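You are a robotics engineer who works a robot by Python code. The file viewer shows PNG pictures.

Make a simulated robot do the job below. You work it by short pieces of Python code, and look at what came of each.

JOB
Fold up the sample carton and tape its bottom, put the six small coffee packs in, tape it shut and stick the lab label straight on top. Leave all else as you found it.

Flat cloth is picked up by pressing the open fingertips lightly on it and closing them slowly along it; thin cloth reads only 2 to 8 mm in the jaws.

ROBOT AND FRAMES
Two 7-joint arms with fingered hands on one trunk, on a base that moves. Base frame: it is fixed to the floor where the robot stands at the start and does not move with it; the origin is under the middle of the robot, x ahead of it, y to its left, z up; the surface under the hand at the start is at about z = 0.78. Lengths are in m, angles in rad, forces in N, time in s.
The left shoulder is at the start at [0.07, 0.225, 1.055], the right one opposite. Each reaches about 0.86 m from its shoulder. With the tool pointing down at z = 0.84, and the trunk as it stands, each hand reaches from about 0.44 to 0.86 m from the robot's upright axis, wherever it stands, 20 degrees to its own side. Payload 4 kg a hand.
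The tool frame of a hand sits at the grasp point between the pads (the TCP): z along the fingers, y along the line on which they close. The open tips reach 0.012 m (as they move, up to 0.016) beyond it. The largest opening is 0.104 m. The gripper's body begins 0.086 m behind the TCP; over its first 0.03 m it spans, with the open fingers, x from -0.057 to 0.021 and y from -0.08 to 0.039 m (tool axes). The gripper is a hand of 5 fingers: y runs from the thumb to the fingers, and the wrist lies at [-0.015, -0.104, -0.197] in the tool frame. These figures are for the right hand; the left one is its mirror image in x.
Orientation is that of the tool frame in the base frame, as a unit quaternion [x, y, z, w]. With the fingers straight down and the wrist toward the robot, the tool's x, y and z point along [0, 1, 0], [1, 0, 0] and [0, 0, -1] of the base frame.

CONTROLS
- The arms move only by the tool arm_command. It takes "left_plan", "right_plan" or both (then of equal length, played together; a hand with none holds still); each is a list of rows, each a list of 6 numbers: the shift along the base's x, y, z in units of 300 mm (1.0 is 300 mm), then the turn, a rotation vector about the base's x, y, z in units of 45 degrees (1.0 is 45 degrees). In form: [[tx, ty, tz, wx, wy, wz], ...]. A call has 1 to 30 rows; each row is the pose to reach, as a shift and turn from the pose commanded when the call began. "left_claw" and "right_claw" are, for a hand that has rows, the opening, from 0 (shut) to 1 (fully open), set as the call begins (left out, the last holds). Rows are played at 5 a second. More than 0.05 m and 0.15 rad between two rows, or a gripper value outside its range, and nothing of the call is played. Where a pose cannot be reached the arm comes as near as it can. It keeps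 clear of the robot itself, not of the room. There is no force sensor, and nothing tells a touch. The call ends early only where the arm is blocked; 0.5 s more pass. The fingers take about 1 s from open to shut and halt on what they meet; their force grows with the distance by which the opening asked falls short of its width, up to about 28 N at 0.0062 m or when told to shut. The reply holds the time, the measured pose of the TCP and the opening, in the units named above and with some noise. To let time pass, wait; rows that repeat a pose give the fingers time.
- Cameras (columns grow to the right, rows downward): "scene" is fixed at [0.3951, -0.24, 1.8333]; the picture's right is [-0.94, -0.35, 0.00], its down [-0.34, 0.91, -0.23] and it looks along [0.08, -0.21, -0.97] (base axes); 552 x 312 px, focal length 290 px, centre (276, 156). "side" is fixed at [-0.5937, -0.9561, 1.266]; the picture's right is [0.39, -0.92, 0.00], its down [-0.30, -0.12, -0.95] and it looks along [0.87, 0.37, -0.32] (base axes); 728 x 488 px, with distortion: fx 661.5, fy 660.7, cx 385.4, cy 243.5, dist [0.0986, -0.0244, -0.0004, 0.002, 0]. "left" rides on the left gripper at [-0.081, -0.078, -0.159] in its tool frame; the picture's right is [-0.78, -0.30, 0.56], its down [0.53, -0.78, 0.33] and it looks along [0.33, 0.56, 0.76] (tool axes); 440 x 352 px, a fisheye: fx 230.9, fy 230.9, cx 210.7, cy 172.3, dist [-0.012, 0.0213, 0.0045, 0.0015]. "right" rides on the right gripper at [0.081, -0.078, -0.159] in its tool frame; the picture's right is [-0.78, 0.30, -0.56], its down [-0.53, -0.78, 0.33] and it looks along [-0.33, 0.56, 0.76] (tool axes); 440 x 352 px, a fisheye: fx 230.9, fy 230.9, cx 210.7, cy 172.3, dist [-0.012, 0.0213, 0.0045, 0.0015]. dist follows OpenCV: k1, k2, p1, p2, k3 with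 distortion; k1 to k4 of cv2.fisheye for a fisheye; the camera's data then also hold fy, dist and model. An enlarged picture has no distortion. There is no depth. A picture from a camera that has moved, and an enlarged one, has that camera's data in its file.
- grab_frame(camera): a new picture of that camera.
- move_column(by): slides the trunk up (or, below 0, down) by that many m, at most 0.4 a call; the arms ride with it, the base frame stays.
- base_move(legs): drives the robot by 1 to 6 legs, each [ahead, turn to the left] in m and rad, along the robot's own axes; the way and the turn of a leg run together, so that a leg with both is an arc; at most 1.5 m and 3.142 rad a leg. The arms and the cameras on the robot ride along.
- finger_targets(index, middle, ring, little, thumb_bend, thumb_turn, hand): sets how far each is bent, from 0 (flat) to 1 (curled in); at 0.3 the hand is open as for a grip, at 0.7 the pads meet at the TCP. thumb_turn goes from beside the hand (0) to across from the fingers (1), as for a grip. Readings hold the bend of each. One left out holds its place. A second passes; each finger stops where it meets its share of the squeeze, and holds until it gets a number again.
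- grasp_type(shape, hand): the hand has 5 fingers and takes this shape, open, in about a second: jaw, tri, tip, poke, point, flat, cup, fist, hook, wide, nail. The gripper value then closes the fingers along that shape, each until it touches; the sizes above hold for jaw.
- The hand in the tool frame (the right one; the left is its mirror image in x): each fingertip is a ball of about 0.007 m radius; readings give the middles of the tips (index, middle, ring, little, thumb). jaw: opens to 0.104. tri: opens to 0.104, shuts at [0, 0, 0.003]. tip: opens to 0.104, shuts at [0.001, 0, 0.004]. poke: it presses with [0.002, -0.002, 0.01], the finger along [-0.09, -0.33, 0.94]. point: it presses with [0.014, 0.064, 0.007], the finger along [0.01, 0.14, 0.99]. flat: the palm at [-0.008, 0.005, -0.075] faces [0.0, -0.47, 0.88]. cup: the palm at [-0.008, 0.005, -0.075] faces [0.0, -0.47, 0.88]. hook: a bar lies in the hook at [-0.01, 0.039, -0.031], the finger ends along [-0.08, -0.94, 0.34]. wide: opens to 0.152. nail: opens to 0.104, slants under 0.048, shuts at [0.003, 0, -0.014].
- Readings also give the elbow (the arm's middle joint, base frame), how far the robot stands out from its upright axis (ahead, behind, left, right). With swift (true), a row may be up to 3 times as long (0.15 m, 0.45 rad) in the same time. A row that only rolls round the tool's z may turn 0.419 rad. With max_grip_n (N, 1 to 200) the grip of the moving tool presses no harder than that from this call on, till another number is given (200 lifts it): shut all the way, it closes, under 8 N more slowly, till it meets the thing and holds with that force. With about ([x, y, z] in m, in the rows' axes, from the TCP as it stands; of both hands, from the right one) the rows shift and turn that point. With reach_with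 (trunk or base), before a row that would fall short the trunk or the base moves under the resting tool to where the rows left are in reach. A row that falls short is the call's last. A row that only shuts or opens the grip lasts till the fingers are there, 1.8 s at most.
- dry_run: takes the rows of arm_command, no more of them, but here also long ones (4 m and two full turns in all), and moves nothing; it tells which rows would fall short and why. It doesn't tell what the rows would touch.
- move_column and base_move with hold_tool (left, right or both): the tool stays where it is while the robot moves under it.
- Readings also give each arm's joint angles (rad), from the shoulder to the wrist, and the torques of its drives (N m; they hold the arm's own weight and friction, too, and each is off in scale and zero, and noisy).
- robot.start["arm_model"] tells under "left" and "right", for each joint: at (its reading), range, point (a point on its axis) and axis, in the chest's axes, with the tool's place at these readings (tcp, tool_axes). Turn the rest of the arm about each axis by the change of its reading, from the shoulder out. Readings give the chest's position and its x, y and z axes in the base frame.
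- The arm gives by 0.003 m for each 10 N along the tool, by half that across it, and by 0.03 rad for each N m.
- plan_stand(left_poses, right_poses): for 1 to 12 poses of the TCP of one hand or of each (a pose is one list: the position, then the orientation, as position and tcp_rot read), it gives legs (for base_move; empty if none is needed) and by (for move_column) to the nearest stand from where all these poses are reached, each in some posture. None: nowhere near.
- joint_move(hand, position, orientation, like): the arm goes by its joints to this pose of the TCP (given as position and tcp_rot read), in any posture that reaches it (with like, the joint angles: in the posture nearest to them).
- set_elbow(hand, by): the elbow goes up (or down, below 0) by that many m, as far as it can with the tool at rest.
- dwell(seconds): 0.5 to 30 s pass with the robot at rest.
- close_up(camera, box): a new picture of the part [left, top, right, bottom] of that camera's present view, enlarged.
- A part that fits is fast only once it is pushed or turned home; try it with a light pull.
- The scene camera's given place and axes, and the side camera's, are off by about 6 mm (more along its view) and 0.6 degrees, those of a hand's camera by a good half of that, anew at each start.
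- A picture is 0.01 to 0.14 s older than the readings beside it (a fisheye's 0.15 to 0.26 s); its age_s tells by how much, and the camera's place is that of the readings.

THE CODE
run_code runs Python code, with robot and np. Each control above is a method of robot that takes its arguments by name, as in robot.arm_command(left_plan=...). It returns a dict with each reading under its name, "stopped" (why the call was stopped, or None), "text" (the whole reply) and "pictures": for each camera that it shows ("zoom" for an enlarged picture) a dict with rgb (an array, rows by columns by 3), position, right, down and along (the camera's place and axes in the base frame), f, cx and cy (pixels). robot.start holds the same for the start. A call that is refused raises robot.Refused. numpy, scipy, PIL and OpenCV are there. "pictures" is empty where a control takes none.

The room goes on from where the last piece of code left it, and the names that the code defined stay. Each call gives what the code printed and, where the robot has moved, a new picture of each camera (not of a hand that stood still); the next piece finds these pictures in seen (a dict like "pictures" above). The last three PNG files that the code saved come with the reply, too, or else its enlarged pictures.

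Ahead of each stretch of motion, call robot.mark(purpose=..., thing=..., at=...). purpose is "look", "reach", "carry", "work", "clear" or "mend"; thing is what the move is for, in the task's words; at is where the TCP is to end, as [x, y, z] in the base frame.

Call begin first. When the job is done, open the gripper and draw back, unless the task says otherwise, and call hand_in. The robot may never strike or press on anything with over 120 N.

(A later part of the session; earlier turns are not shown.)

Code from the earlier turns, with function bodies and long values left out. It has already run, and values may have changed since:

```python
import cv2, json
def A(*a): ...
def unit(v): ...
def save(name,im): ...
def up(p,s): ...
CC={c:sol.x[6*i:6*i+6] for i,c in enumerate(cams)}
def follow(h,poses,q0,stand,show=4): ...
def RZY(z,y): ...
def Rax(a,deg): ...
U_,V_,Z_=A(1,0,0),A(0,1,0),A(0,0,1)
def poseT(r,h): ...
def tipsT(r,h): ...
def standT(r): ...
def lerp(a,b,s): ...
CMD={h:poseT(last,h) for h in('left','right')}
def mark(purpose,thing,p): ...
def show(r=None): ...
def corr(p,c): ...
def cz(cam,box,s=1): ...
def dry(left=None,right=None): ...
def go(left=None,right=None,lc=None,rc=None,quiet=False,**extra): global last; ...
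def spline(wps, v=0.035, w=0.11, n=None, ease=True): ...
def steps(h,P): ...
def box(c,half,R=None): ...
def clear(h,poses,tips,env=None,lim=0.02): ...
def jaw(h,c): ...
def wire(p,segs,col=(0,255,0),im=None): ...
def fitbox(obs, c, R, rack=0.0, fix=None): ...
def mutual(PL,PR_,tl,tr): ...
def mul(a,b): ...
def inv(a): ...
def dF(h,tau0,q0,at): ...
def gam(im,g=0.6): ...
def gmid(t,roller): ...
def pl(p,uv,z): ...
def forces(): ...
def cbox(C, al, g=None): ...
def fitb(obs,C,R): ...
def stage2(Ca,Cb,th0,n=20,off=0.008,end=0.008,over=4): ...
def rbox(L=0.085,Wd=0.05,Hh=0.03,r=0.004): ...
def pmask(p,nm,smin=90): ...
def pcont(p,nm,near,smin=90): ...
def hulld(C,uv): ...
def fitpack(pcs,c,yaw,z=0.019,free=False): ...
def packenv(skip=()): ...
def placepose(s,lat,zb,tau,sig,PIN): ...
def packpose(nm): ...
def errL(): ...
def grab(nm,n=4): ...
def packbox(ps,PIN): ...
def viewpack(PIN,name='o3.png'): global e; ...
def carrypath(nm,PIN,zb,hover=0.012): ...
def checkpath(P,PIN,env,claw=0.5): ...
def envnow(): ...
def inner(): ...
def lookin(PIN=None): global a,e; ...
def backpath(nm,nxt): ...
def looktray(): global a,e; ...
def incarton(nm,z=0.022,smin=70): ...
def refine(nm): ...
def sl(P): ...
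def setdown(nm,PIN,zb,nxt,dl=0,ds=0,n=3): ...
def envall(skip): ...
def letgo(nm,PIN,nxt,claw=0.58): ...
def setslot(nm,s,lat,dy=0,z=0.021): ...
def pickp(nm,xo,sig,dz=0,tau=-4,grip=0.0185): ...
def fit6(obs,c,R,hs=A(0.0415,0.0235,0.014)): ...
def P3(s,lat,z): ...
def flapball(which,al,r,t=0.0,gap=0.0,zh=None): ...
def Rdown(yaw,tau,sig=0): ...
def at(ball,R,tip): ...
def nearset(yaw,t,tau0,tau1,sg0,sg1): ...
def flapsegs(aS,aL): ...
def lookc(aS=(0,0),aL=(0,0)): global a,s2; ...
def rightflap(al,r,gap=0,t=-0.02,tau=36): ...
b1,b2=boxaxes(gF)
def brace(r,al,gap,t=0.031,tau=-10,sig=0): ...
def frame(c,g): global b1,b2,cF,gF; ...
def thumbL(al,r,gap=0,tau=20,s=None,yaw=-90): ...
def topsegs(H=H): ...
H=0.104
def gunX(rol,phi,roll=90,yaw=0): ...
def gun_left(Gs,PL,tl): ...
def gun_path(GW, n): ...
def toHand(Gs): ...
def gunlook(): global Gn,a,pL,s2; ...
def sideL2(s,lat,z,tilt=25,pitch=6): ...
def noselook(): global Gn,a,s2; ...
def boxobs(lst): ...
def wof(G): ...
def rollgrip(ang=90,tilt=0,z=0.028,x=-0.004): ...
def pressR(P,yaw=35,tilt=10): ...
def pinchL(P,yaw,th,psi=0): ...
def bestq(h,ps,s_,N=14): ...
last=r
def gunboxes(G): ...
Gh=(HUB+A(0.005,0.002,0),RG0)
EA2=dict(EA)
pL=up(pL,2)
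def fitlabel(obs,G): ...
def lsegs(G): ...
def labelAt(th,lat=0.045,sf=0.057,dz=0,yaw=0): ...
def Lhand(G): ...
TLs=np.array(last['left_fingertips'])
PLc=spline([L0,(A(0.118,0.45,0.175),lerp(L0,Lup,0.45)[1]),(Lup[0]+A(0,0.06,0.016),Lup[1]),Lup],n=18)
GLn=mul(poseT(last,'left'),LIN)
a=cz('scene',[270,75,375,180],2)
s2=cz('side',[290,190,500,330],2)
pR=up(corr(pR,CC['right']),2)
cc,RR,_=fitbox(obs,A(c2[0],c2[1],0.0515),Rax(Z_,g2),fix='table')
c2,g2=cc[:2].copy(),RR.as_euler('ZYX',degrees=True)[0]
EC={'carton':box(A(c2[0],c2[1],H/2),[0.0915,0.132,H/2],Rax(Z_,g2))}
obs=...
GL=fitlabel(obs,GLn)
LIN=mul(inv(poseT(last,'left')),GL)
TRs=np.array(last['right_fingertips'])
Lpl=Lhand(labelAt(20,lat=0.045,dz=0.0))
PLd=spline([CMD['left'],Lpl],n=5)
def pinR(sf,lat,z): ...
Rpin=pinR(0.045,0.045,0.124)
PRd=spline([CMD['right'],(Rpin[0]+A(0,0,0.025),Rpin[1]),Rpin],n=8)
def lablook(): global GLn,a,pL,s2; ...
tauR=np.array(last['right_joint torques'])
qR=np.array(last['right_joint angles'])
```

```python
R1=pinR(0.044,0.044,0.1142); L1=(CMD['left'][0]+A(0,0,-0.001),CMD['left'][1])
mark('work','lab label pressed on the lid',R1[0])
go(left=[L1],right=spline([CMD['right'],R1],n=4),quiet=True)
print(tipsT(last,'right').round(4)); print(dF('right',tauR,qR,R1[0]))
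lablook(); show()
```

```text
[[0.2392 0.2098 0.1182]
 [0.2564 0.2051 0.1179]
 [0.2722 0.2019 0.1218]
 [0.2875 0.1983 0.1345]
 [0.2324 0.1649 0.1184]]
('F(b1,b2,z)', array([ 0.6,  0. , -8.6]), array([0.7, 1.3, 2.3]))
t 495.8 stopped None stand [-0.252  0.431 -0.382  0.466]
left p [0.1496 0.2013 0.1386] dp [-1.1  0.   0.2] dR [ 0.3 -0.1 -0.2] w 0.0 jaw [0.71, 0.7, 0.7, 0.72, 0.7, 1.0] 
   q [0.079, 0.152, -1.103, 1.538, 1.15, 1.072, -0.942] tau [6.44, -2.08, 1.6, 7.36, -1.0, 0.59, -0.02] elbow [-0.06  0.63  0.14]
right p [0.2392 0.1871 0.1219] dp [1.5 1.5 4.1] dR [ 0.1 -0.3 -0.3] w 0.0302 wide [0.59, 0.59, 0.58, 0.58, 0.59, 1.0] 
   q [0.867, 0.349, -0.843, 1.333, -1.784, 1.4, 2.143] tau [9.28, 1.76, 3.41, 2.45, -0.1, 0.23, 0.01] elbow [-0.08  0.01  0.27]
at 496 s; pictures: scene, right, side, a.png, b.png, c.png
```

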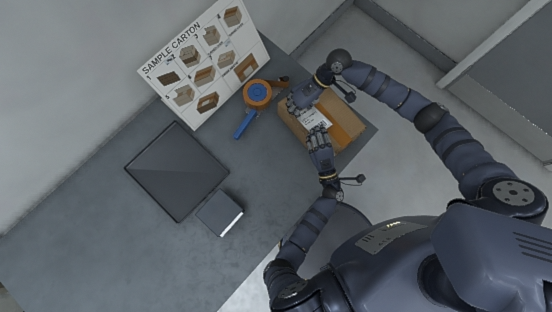

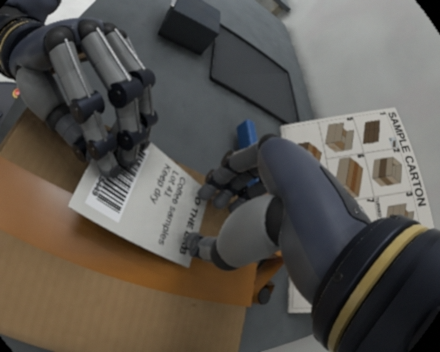

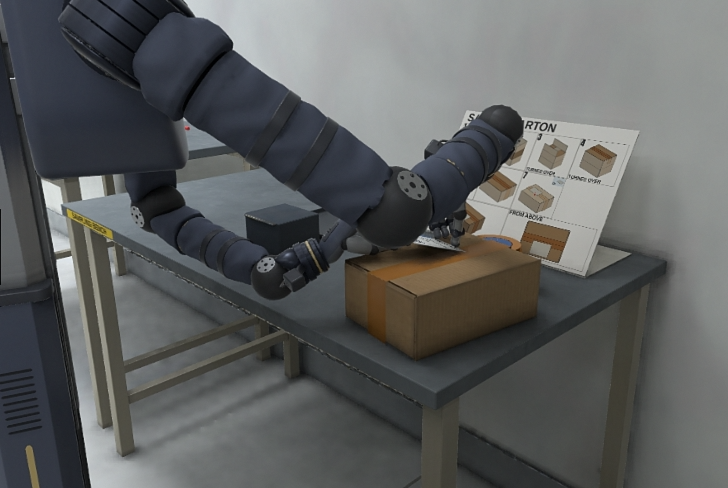

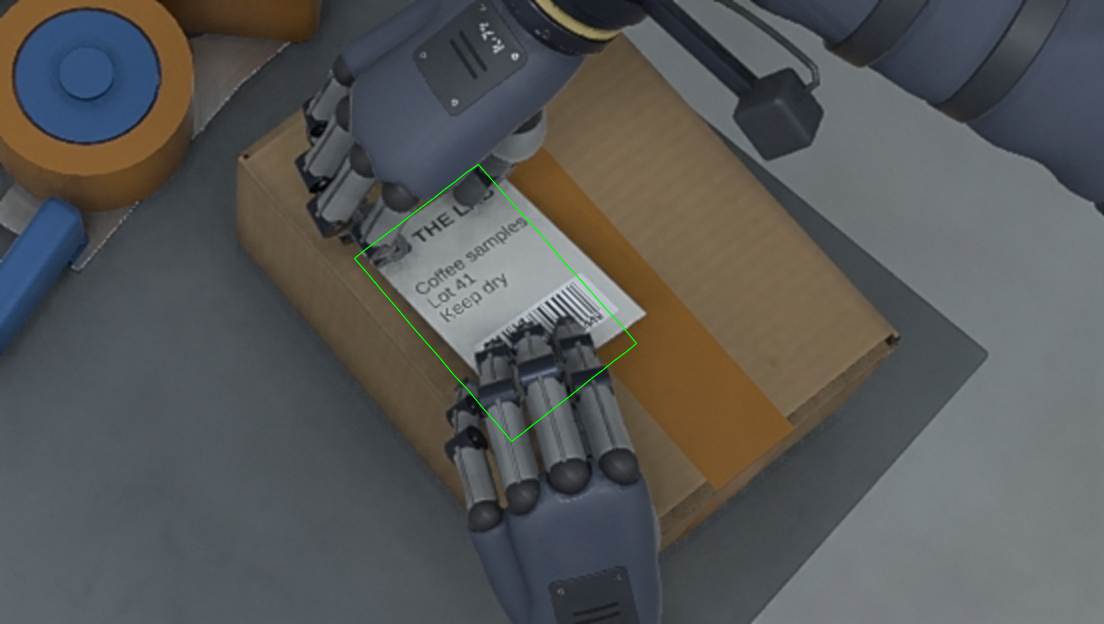

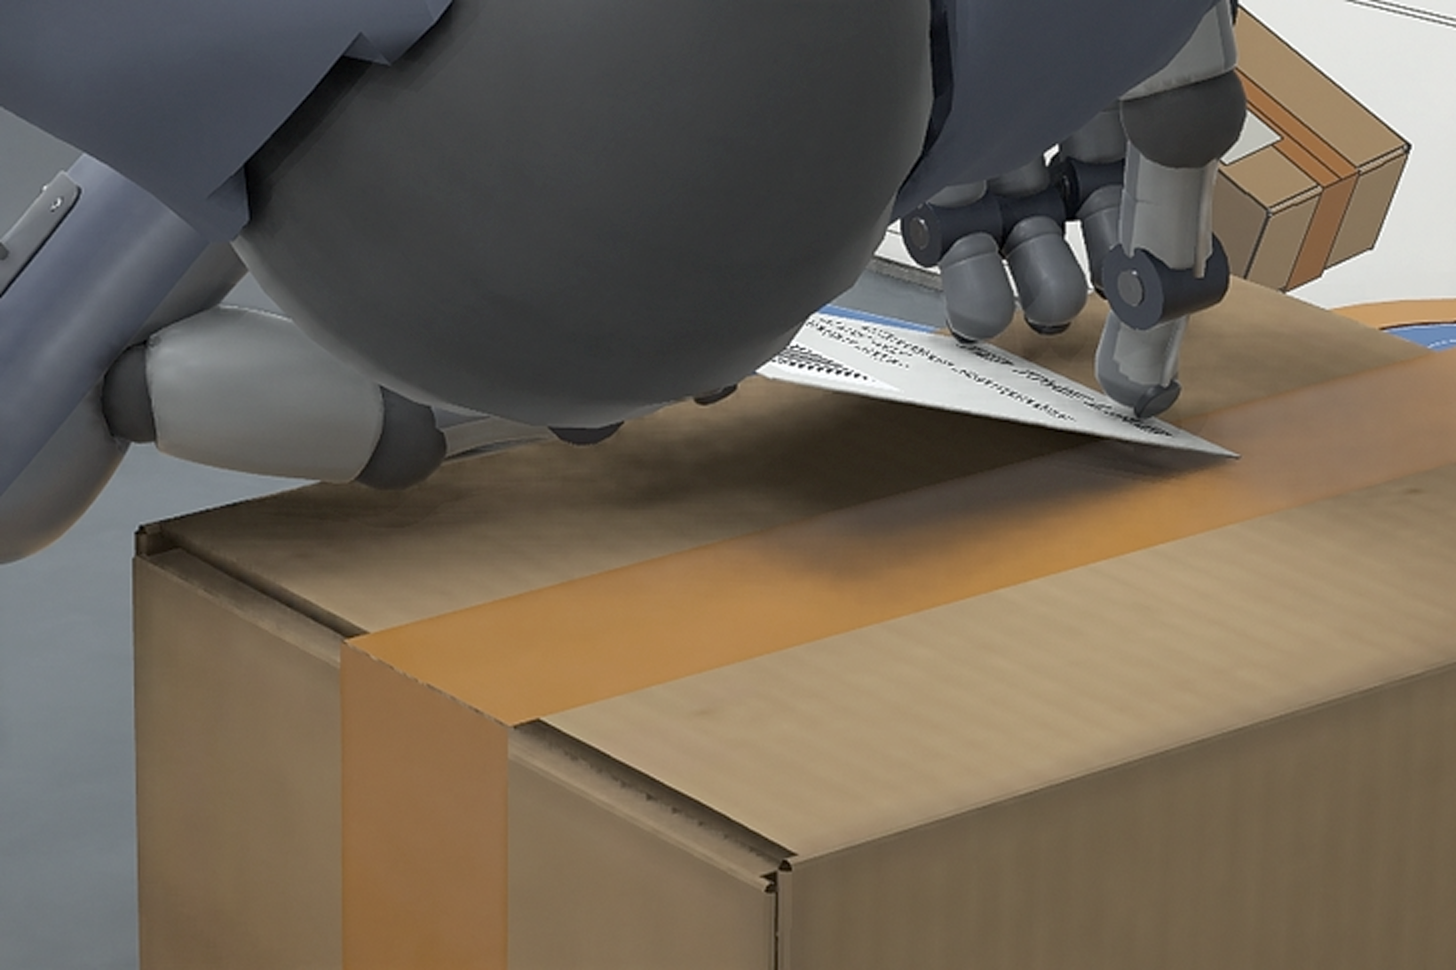

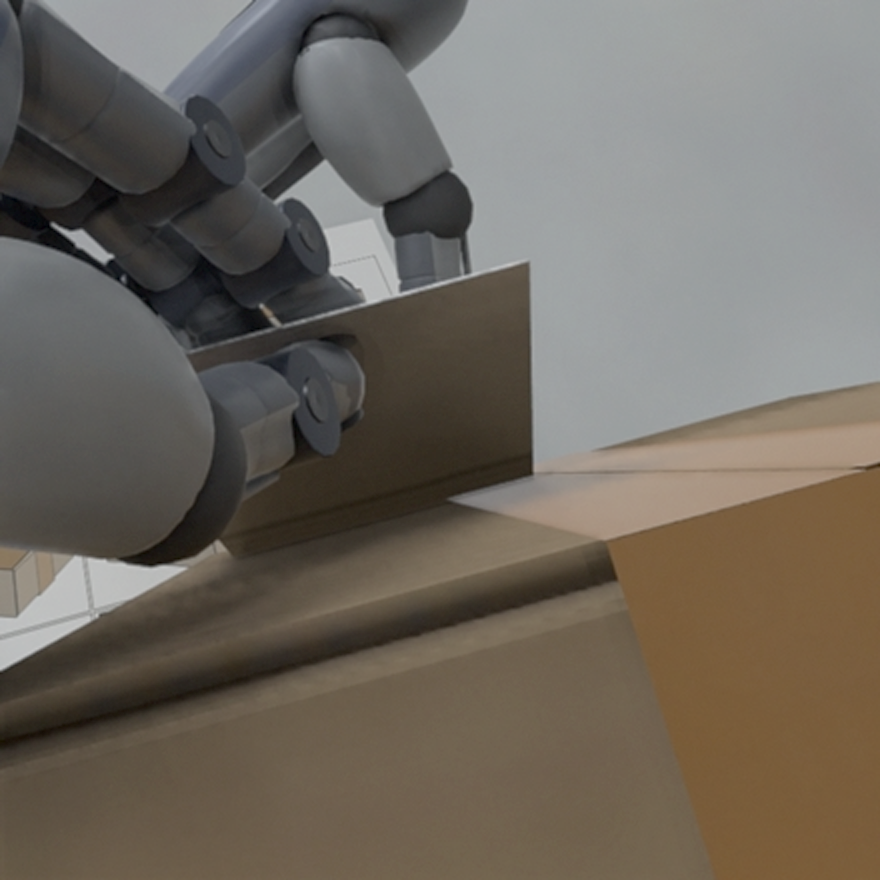

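```python
L0=CMD['left']; L1=(L0[0]+b1*0.036+A(0,0,0.003),L0[1]); PLe=[L0]*2+spline([L0,L1],n=7)
clear('left',PLe,jaw('left',0.12),EC,0.012)
R0=CMD['right']; R2=(R0[0]+A(0,0,-0.0055),R0[1]); PRe=[R0]*6+spline([R0,R2],n=3)
mark('work','lab label pressed on the lid',R2[0])
go(left=PLe,right=PRe,lc=0.11)
print(tipsT(last,'right').round(4)); print(dF('right',tauR,qR,R1[0]))
lablook()
```

```text
left clearance {('carton', 'palm'): (0.0062, 0), ('carton', 'thumb'): (-0.0028, 1), ('carton', 'wrist'): (0.0046, 0)}
t 498.9 stopped None stand [-0.253  0.431 -0.382  0.466]
left p [0.1142 0.2068 0.1415] dp [-0.9  0.2  0.1] dR [ 0.3 -0.2 -0.2] w 0.0131 jaw [0.66, 0.66, 0.65, 0.66, 0.65, 1.0] 
   q [0.01, 0.148, -1.133, 1.585, 1.108, 1.1, -0.983] tau [3.94, -1.5, 0.72, 6.64, -1.02, 0.6, 0.0] elbow [-0.08  0.64  0.14]
right p [0.2369 0.1864 0.1164] dp [-0.8  0.9  4.1] dR [ 0.2 -0.2  0.3] w 0.0324 wide [0.58, 0.59, 0.58, 0.58, 0.56, 1.0] 
   q [0.862, 0.347, -0.845, 1.325, -1.778, 1.395, 2.126] tau [9.02, 1.95, 4.18, 2.1, -0.35, 0.02, -0.21] elbow [-0.08  0.01  0.27]
[[0.2366 0.2092 0.1127]
 [0.2539 0.2046 0.1124]
 [0.2697 0.2016 0.1163]
 [0.2851 0.1981 0.1289]
 [0.2299 0.1635 0.1138]]
('F(b1,b2,z)', array([-1. , -0.6, -8.9]), array([0.7, 1.4, 2.3]))
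at 499 s; pictures: scene, right, left, side, a.png, b.png, c.png
```

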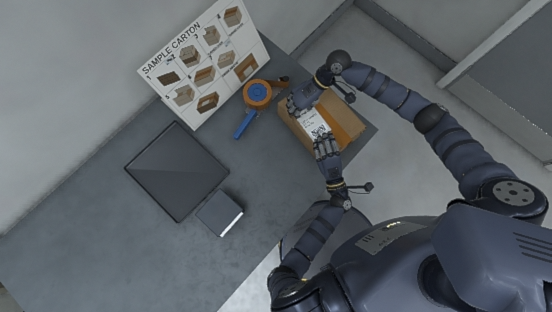

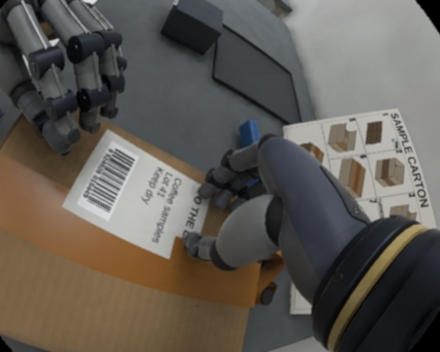

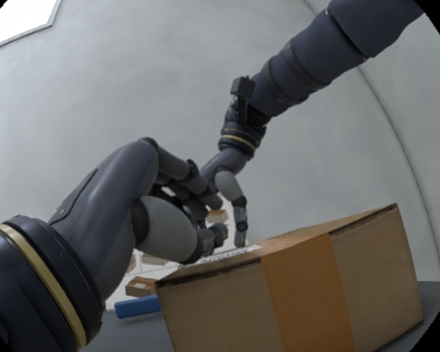

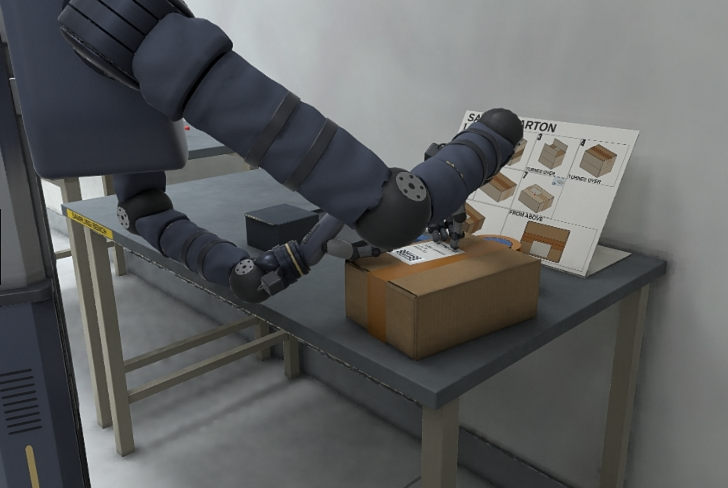

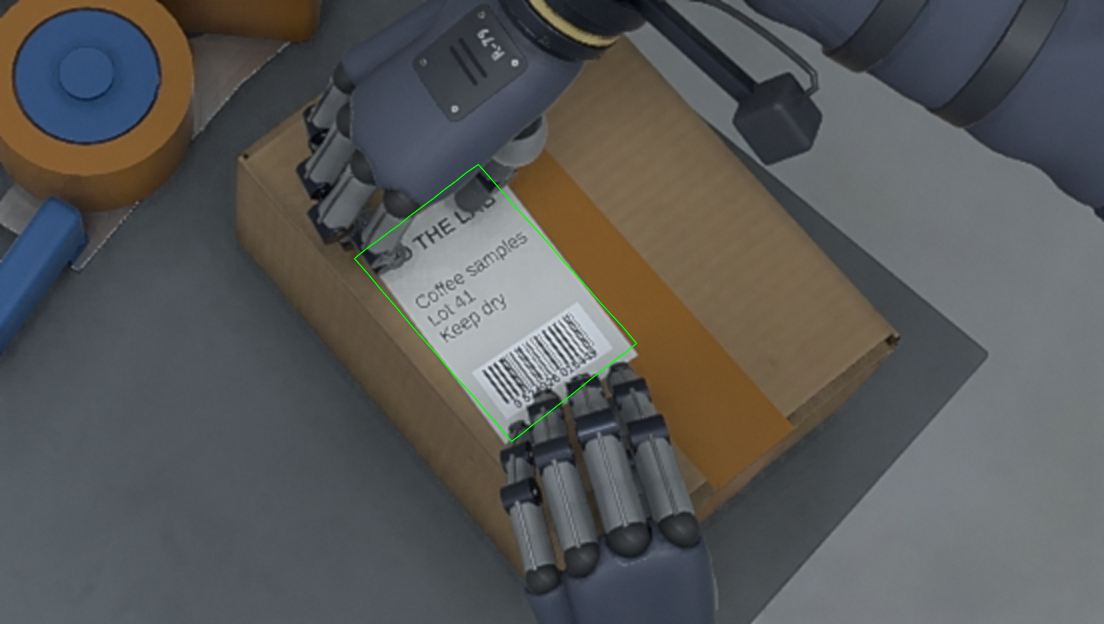

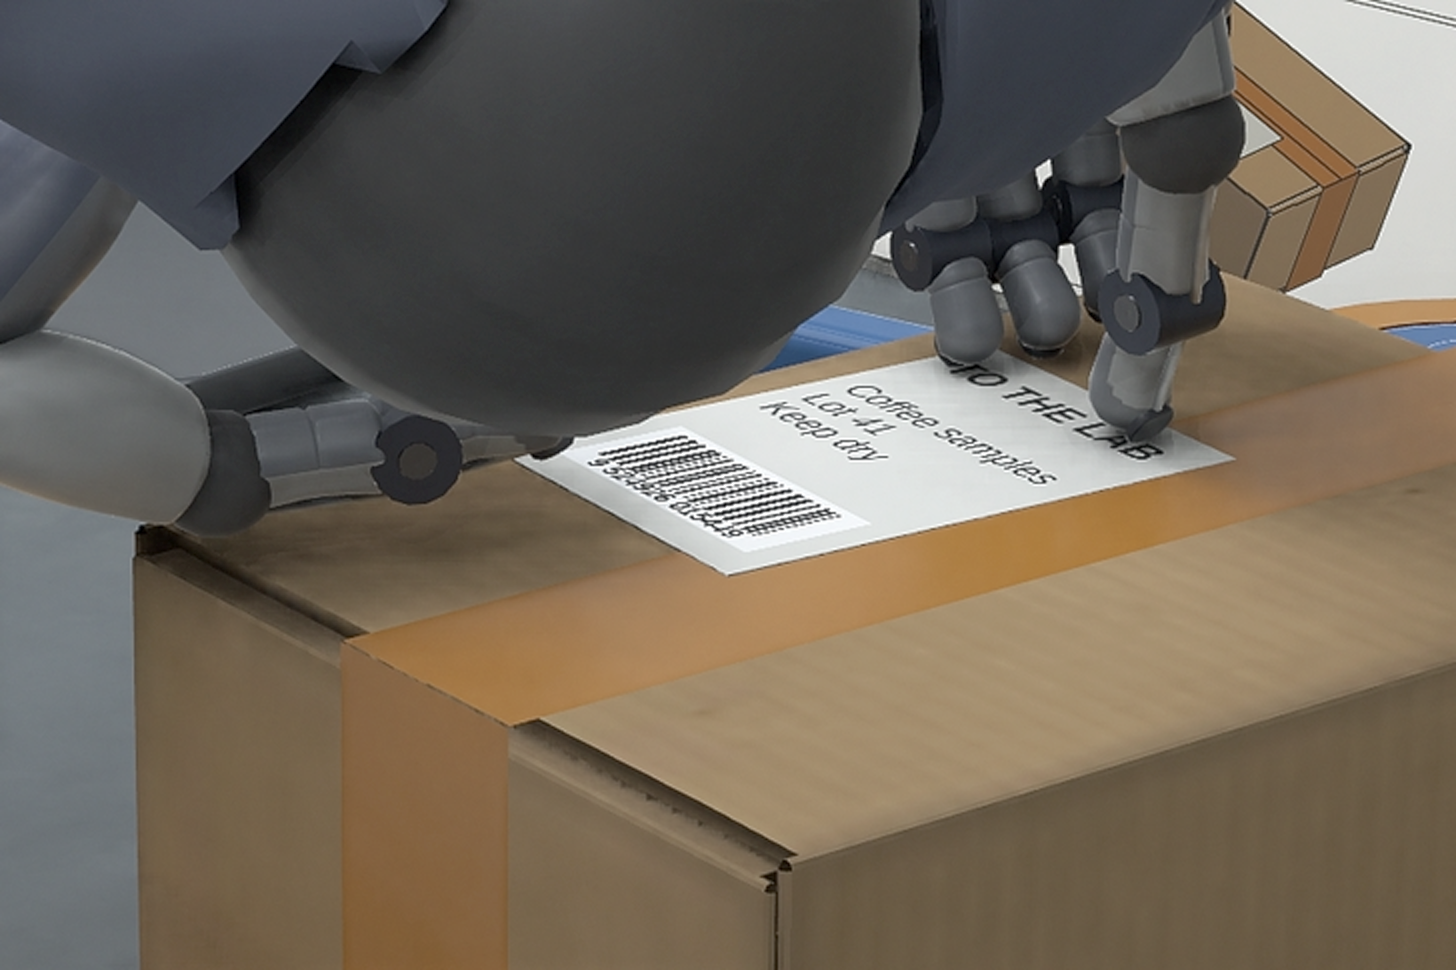

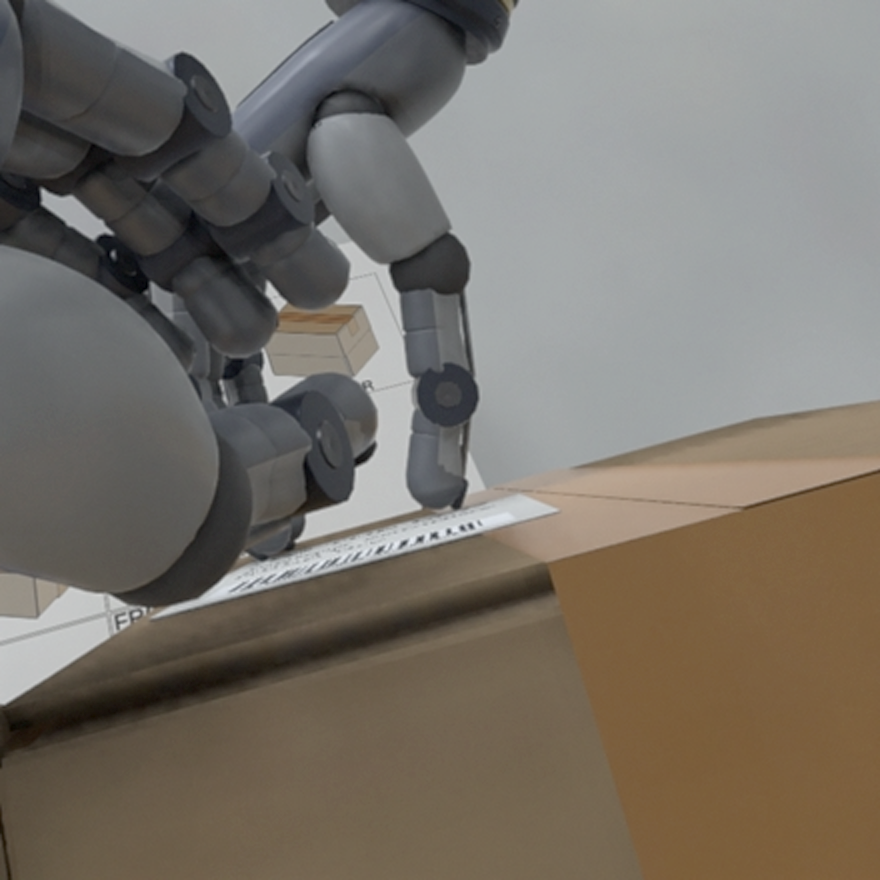

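```python
pR=robot.close_up(camera='right',box=[20,110,230,320])['pictures']['zoom']; pR=up(corr(pR,CC['right']),2); save('a.png',gam(pR['rgb'],0.8))
GL=fitlabel([(a,(637,355),'NR'),(s2,(1236,458),'FR'),(s2,(727,574),'NR'),(s2,(516,457),'NL')],labelAt(0))
def yawof(p,u0,u1,z=0.1055): d=pl(p,u1,z)-pl(p,u0,z); return round(float(np.degrees(np.arctan2(d[1],d[0]))),2)
print('side: label',yawof(s2,(727,574),(1236,458)),'tape R',yawof(s2,(510,726),(1456,464)),'carton R',yawof(s2,(797,856),(1456,659)))
print('scene: label R',yawof(a,(637,355),(511,185)),'label L',yawof(a,(505,441),(380,280)),'tape R',yawof(a,(793,427),(547,151)))
```

```text
label [0.1897 0.1916 0.1039] ypr [-13.8  -0.2  -1.5] res [-0.1 -0.   1.6  0.   0.  -0.  -2.4  0. ]
side: label -12.99 tape R -9.01 carton R -9.24
scene: label R -13.55 label L -11.41 tape R -8.57
at 499 s; pictures: a.png
```

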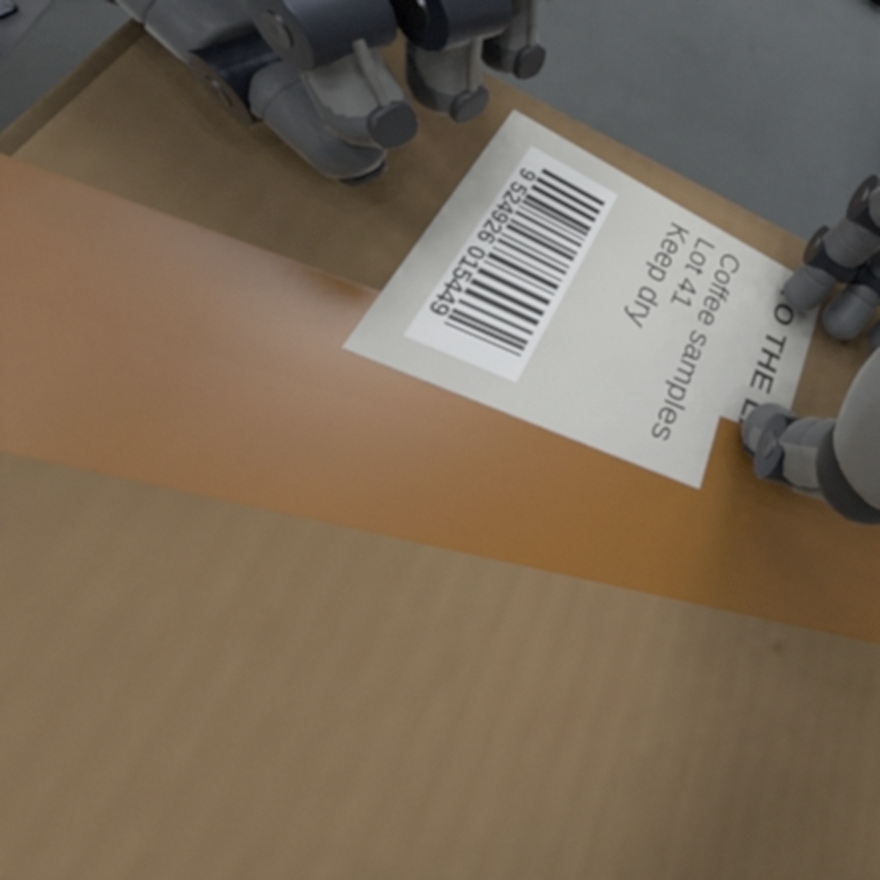

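```python
def edgefit(p,u0,u1,w=7,n=25,ch=2):
    im=cv2.GaussianBlur(p['rgb'][:,:,ch].astype(np.float32),(0,0),1.0); u0=np.array(u0,float); u1=np.array(u1,float); d=unit(u1-u0); nn=A(-d[1],d[0]); P=[]
    from scipy.ndimage import map_coordinates
    ts=np.arange(-w,w+0.01,0.25)
    for t in np.linspace(0.06,0.94,n):
        c=u0+(u1-u0)*t; X=c+ts[:,None]*nn; v=map_coordinates(im,[X[:,1],X[:,0]],order=1); g=np.abs(np.gradient(v)); k=g.argmax(); sl_=slice(max(0,k-5),k+6); P.append(c+nn*np.average(ts[sl_],weights=g[sl_]**2))
    return np.array(P)
def lineyaw(p,u0,u1,z=0.1055,**k):
    P=np.array([pl(p,uv,z) for uv in edgefit(p,u0,u1,**k)])[:,:2]; c=P.mean(0); v=np.linalg.svd(P-c)[2]; d=v[0]*np.sign(v[0][0]); return round(float(np.degrees(np.arctan2(d[1],d[0]))),2),'lat',sl(A(c[0],c[1],0))[1],'rms mm',round(float(((P-c)@v[1]).std()*1000),2)
print('label R',lineyaw(pR,(343,347),(700,489)),'label L',lineyaw(pR,(514,110),(785,265)))
print('tape R',lineyaw(pR,(5,449),(875,642)),'tape L',lineyaw(pR,(5,154),(300,264)))
print('scene label R',lineyaw(a,(637,355),(511,185)),'label L',lineyaw(a,(503,438),(384,285)),'tape R',lineyaw(a,(793,427),(552,157)))
```

```text
label R (-12.7, 'lat', 0.0068, 'rms mm', 0.03) label L (-12.68, 'lat', 0.0816, 'rms mm', 0.03)
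tape R (-8.6, 'lat', -0.0231, 'rms mm', 0.09) tape L (-8.64, 'lat', 0.0244, 'rms mm', 0.17)
scene label R (-12.41, 'lat', 0.007, 'rms mm', 0.04) label L (-12.35, 'lat', 0.0832, 'rms mm', 0.04) tape R (-8.58, 'lat', -0.0224, 'rms mm', 0.05)
at 499 s; pictures: none, as the robot has not moved
```

```python
R0=CMD['right']; mid=R0[0]+R0[1].apply((TRs[0]+TRs[4])/2); Q=Rax(Z_,7); R3=(mid+b1*0.003+Q.apply(R0[0]-mid),Q*R0[1])
mark('work','lab label pressed on the lid',R3[0])
go(right=spline([R0,R3],n=5))
print(tipsT(last,'right').round(4)); print(dF('right',tauR,qR,R1[0]))
a_old=a
a=cz('scene',[278,82,362,166],2); save('a.png',wire(a,lsegs(labelAt(0)),im=gam(a['rgb'],0.9)))
print('scene label R',lineyaw(a,(637,355),(520,197),w=12),'label L',lineyaw(a,(503,438),(392,296),w=12),'tape R',lineyaw(a,(793,427),(552,157)))
for p in(a_old,a): print('near edge s',np.mean([sl(pl(p,uv,0.1055))[0] for uv in edgefit(p,(634,358),(624,366),w=14,n=4)]).round(4))
pR=robot.close_up(camera='right',box=[20,110,230,320])['pictures']['zoom']; pR=up(corr(pR,CC['right']),2); save('b.png',gam(pR['rgb'],0.8))
```

```text
t 500.4 stopped None stand [-0.253  0.431 -0.382  0.466]
left p [0.114  0.2068 0.1413] dp [-1.   0.3 -0.1] dR [ 0.3 -0.2 -0.2] w 0.0131 jaw [0.66, 0.66, 0.65, 0.66, 0.65, 1.0] 
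   q [0.01, 0.148, -1.133, 1.585, 1.108, 1.1, -0.981] tau [4.38, -1.83, 1.02, 6.42, -0.87, 0.51, -0.03] elbow [-0.08  0.64  0.14]
right p [0.2347 0.1875 0.1161] dp [-0.   1.1  3.8] dR [ 0.  -0.2  0.1] w 0.0313 wide [0.58, 0.58, 0.58, 0.58, 0.58, 1.0] 
   q [0.892, 0.325, -0.86, 1.269, -1.737, 1.454, 2.005] tau [8.49, 2.18, 3.75, 2.83, -0.03, 0.01, -0.14] elbow [-0.07  0.02  0.28]
[[0.232  0.2111 0.1119]
 [0.2495 0.2076 0.1121]
 [0.2655 0.2065 0.1159]
 [0.2812 0.2049 0.1286]
 [0.2313 0.1643 0.1132]]
('F(b1,b2,z)', array([-0.3,  0.5, -8.5]), array([0.7, 1.4, 2.3]))
scene label R (-12.39, 'lat', 0.0073, 'rms mm', 0.04) label L (-12.34, 'lat', 0.0834, 'rms mm', 0.04) tape R (-8.56, 'lat', -0.0224, 'rms mm', 0.06)
near edge s -0.0606
near edge s -0.0608
at 500 s; pictures: scene, right, side, a.png, b.png
```

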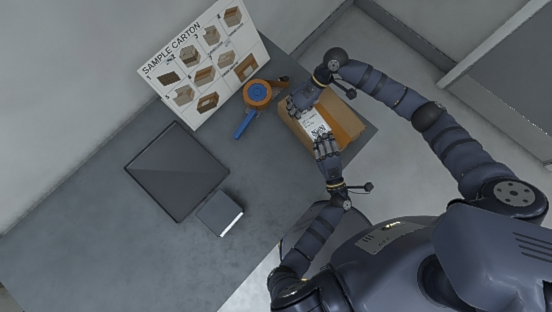

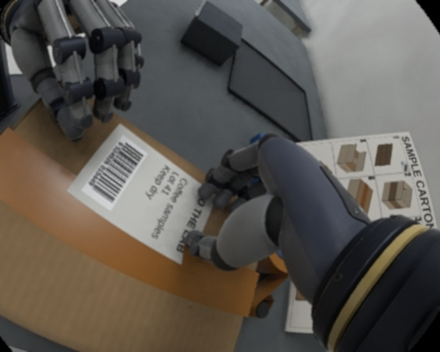

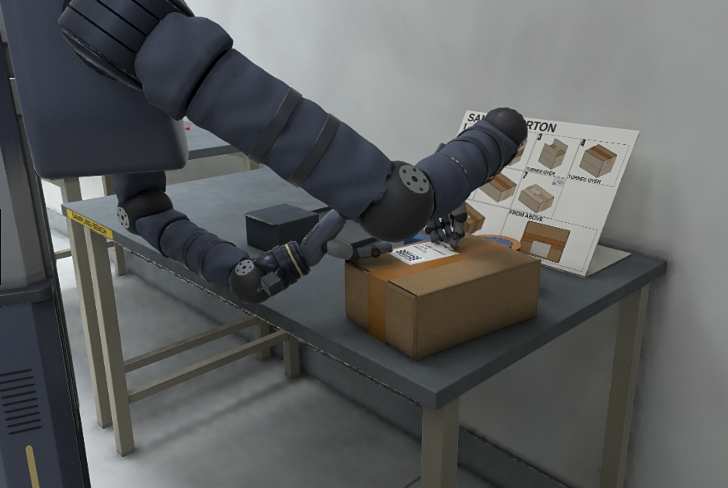

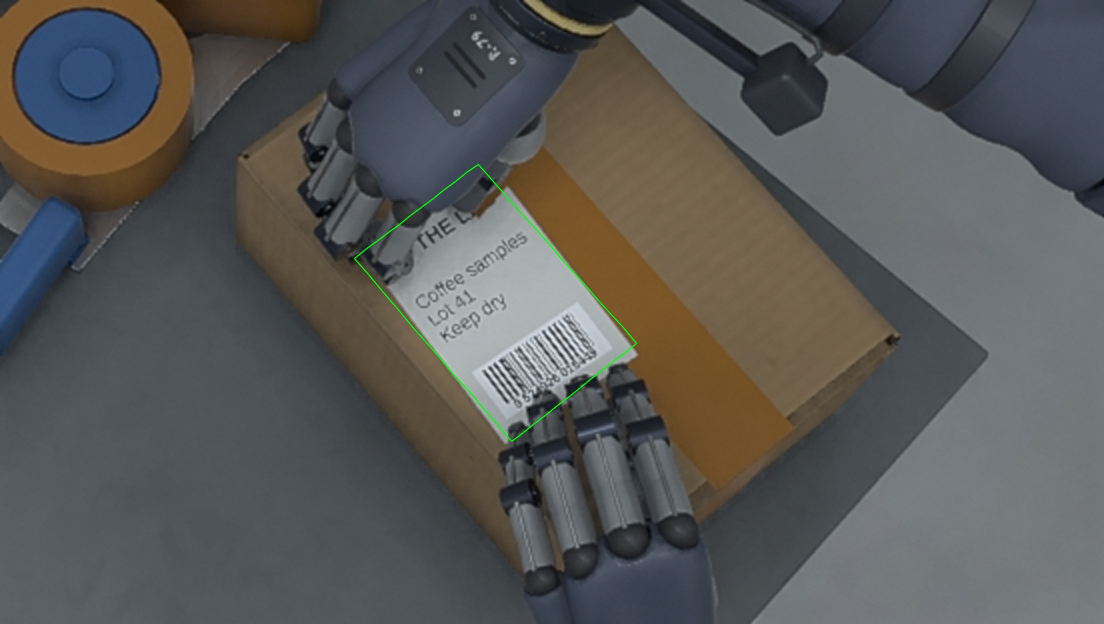

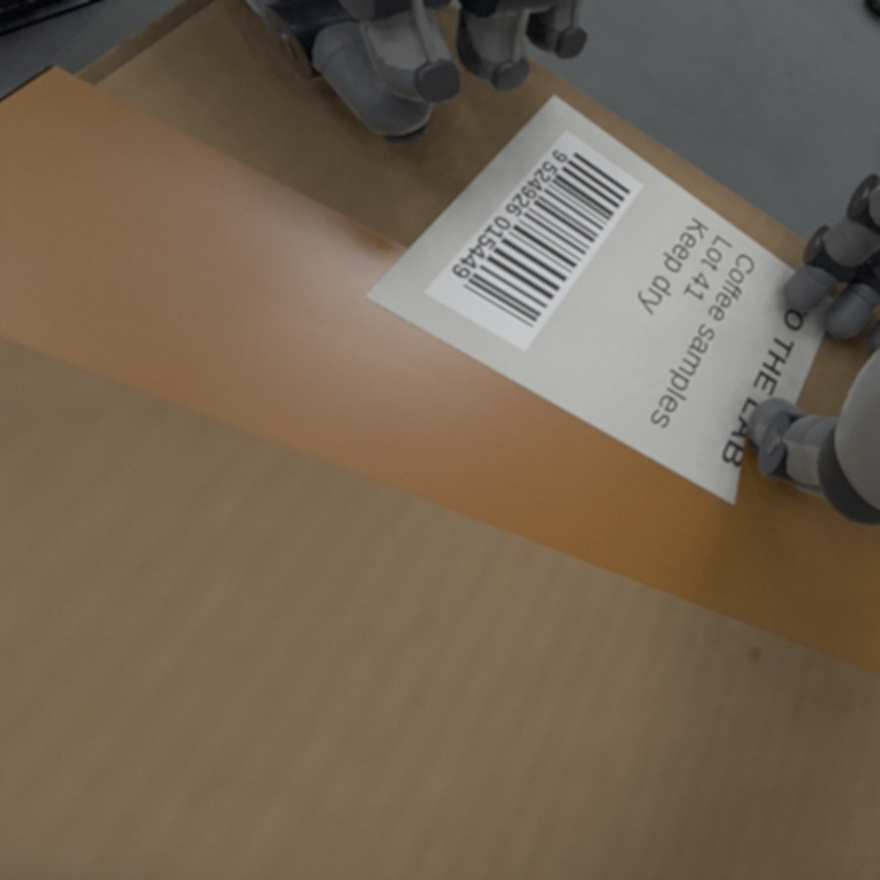

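```python
def downL(P,yaw,tilt=0):
    y=Rax(Z_,yaw).apply(U_); t=np.radians(tilt); return (np.array(P,float),RZY(-Z_*np.cos(t)+y*np.sin(t),y*np.cos(t)+Z_*np.sin(t)))
Llook=downL((0.42,0.235,0.088),18); L0=CMD['left']
Lmid=downL((0.20,0.42,0.17),-15,35)
PLf=spline([L0,(L0[0]+A(-0.005,0.05,0.03),L0[1]),(A(0.14,0.35,0.18),lerp(L0,Lmid,0.55)[1]),Lmid],n=14); print(steps('left',PLf))
R0=CMD['right']; R4=(R0[0]+b1*0.035+A(0,0,-0.001),R0[1]); PRf=[R0]*5+spline([R0,R4],n=9)
mutual(PLf,PRf,jaw('left',0.12),TRs); clear('left',PLf,jaw('left',0.12),{**EA2,**EC,**gunboxes(Gh)},0.02)
PLg=spline([Lmid,downL((0.35,0.33,0.14),8,12),Llook],n=14)
q,w_,out=follow('left',PLf+PLg,last['left_joint angles'],standT(last),show=4); dry(left=PLf+PLg)
```

```text
(np.float64(0.0194), 0.086)
hand to hand (0.084, 0)
left clearance {('carton', 'thumb'): (0.0108, 0), ('chest', 'wrist'): (0.014, 10)}
left 0 err 0.0000 [-0.01  0.18 -1.12  1.65  1.11  1.09 -1.  ] mrg 0.58 elbow [-0.08  0.65  0.14] wrist [-0.06  0.35  0.09]
left 4 err 0.0000 [-0.18  0.33 -1.02  1.99  1.27  0.97 -1.23] mrg 0.52 elbow [-0.11  0.72  0.15] wrist [-0.07  0.41  0.14]
left 8 err 0.0000 [-0.32  0.39 -0.82  2.31  1.8   0.92 -1.78] mrg 0.21 elbow [-0.14  0.75  0.17] wrist [-0.05  0.46  0.22]
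left 12 err 0.0000 [-0.19  0.51 -0.71  2.43  2.32  1.18 -2.09] mrg 0.08 elbow [-0.09  0.77  0.17] wrist [-0.    0.48  0.27]
left 16 err 0.0000 [ 0.07  0.39 -0.65  2.29  2.58  1.41 -2.21] mrg 0.23 elbow [-0.03  0.71  0.16] wrist [0.07 0.44 0.29]
left 20 err 0.0000 [ 0.34  0.02 -0.47  1.84  2.61  1.54 -2.33] mrg 0.25 elbow [0.01 0.57 0.16] wrist [0.18 0.35 0.31]
left 24 err 0.0000 [ 0.61 -0.23 -0.28  1.26  2.53  1.46 -2.24] mrg 0.17 elbow [0.05 0.46 0.22] wrist [0.27 0.26 0.3 ]
left 27 err 0.0000 [ 0.84 -0.33 -0.14  0.79  2.47  1.34 -2.08] mrg 0.07 elbow [0.08 0.42 0.27] wrist [0.32 0.22 0.29]
every row is in reach
left fingertips at the last pose, as now bent (base frame): [[0.644, -0.667, 0.865], [0.645, -0.65, 0.866], [0.648, -0.633, 0.867], [0.651, -0.619, 0.88], [0.619, -0.659, 0.865]]
at 500 s; pictures: scene, side
```

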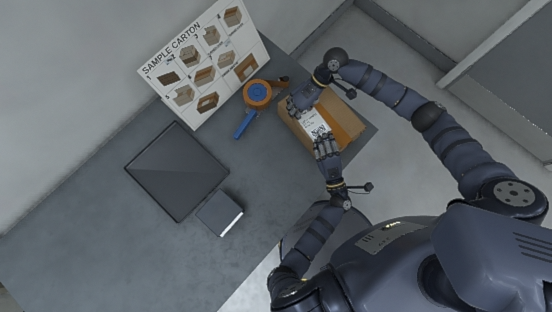

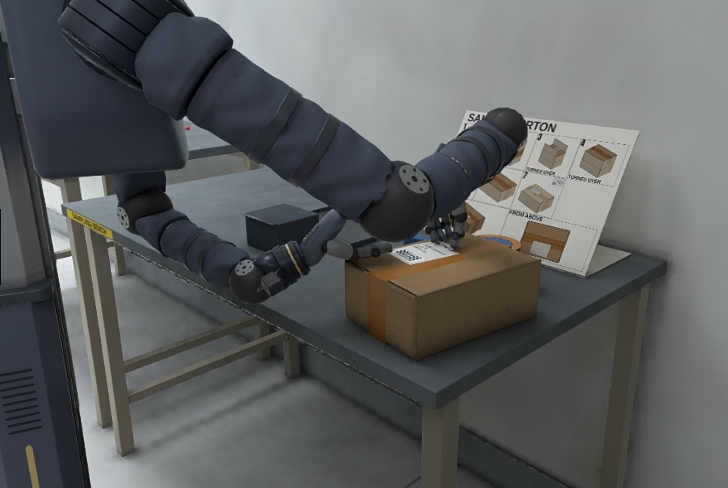

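```python
Lmid=downL((0.27,0.41,0.14),-15,35)
PLf=spline([L0,(L0[0]+A(0.0,0.055,0.025),L0[1]),(A(0.18,0.35,0.16),lerp(L0,Lmid,0.5)[1]),Lmid],n=14); print(steps('left',PLf))
mutual(PLf,PRf,jaw('left',0.12),TRs); clear('left',PLf,jaw('left',0.12),{**EA2,**EC,**gunboxes(Gh)},0.025)
q,w_,out=follow('left',PLf,last['left_joint angles'],standT(last),show=4)
mark('work','lab label pressed on the lid',R4[0])
go(left=PLf,right=PRf)
print(tipsT(last,'right').round(4)); print(dF('right',tauR,qR,R4[0]))
a=cz('scene',[278,82,362,166],2); save('a.png',wire(a,lsegs(labelAt(0)),im=gam(a['rgb'],0.9)))
print('scene label R',lineyaw(a,(637,355),(560,251),w=12),'label L',lineyaw(a,(503,438),(440,357),w=12),'tape R',lineyaw(a,(793,427),(600,211)))
print('near edge',np.mean([sl(pl(p,uv,0.1055))[0] for p in[a] for uv in edgefit(p,(634,358),(624,366),w=14,n=4)]).round(4))
s2=cz('side',[330,205,490,305],2); save('b.png',gam(s2['rgb'],0.8))
```

```text
(np.float64(0.026), 0.087)
hand to hand (0.083, 0)
left clearance {('carton', 'thumb'): (0.0092, 0)}
left 0 err 0.0000 [-0.01  0.19 -1.12  1.65  1.12  1.09 -1.  ] mrg 0.59 elbow [-0.08  0.65  0.14] wrist [-0.06  0.35  0.09]
left 4 err 0.0000 [-0.16  0.36 -1.01  1.96  1.27  0.98 -1.17] mrg 0.55 elbow [-0.1   0.72  0.15] wrist [-0.06  0.42  0.13]
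left 8 err 0.0000 [-0.23  0.44 -0.74  2.2   1.9   0.87 -1.69] mrg 0.31 elbow [-0.11  0.75  0.17] wrist [-0.    0.46  0.2 ]
left 12 err 0.0000 [-0.03  0.56 -0.67  2.23  2.45  1.09 -2.  ] mrg 0.28 elbow [-0.04  0.76  0.18] wrist [0.07 0.48 0.24]
left 13 err 0.0000 [ 0.02  0.58 -0.67  2.21  2.53  1.13 -2.02] mrg 0.30 elbow [-0.02  0.76  0.18] wrist [0.08 0.48 0.24]
t 503.7 stopped None stand [-0.252  0.431 -0.382  0.466]
left p [0.2693 0.4107 0.1404] dp [-0.7  0.7  0.4] dR [-0.2 -0.  -0.1] w 0.0131 jaw [0.66, 0.66, 0.65, 0.66, 0.65, 1.0] 
   q [-0.007, 0.553, -0.639, 2.217, 2.527, 1.105, -2.051] tau [6.21, 5.57, 3.31, 6.43, -0.9, -0.4, 0.03] elbow [-0.03  0.76  0.18]
right p [0.202  0.1921 0.1175] dp [1.9 0.6 6.2] dR [ 0.3 -0.5 -0.1] w 0.0302 wide [0.59, 0.58, 0.58, 0.58, 0.58, 1.0] 
   q [0.808, 0.396, -0.833, 1.449, -1.752, 1.454, 2.079] tau [6.11, 3.51, 0.95, 2.31, -0.1, 0.7, 0.15] elbow [-0.1   0.    0.26]
[[0.1995 0.2132 0.1136]
 [0.2169 0.2122 0.1136]
 [0.2328 0.211  0.1176]
 [0.2485 0.2093 0.1303]
 [0.1978 0.1704 0.1139]]
('F(b1,b2,z)', array([  3. ,   0.9, -12.7]), array([0.6, 1.4, 2.4]))
scene label R (-12.44, 'lat', 0.0084, 'rms mm', 0.04) label L (-12.34, 'lat', 0.0846, 'rms mm', 0.03) tape R (-8.59, 'lat', -0.0224, 'rms mm', 0.05)
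near edge -0.0611
at 504 s; pictures: scene, right, left, side, a.png, b.png
```

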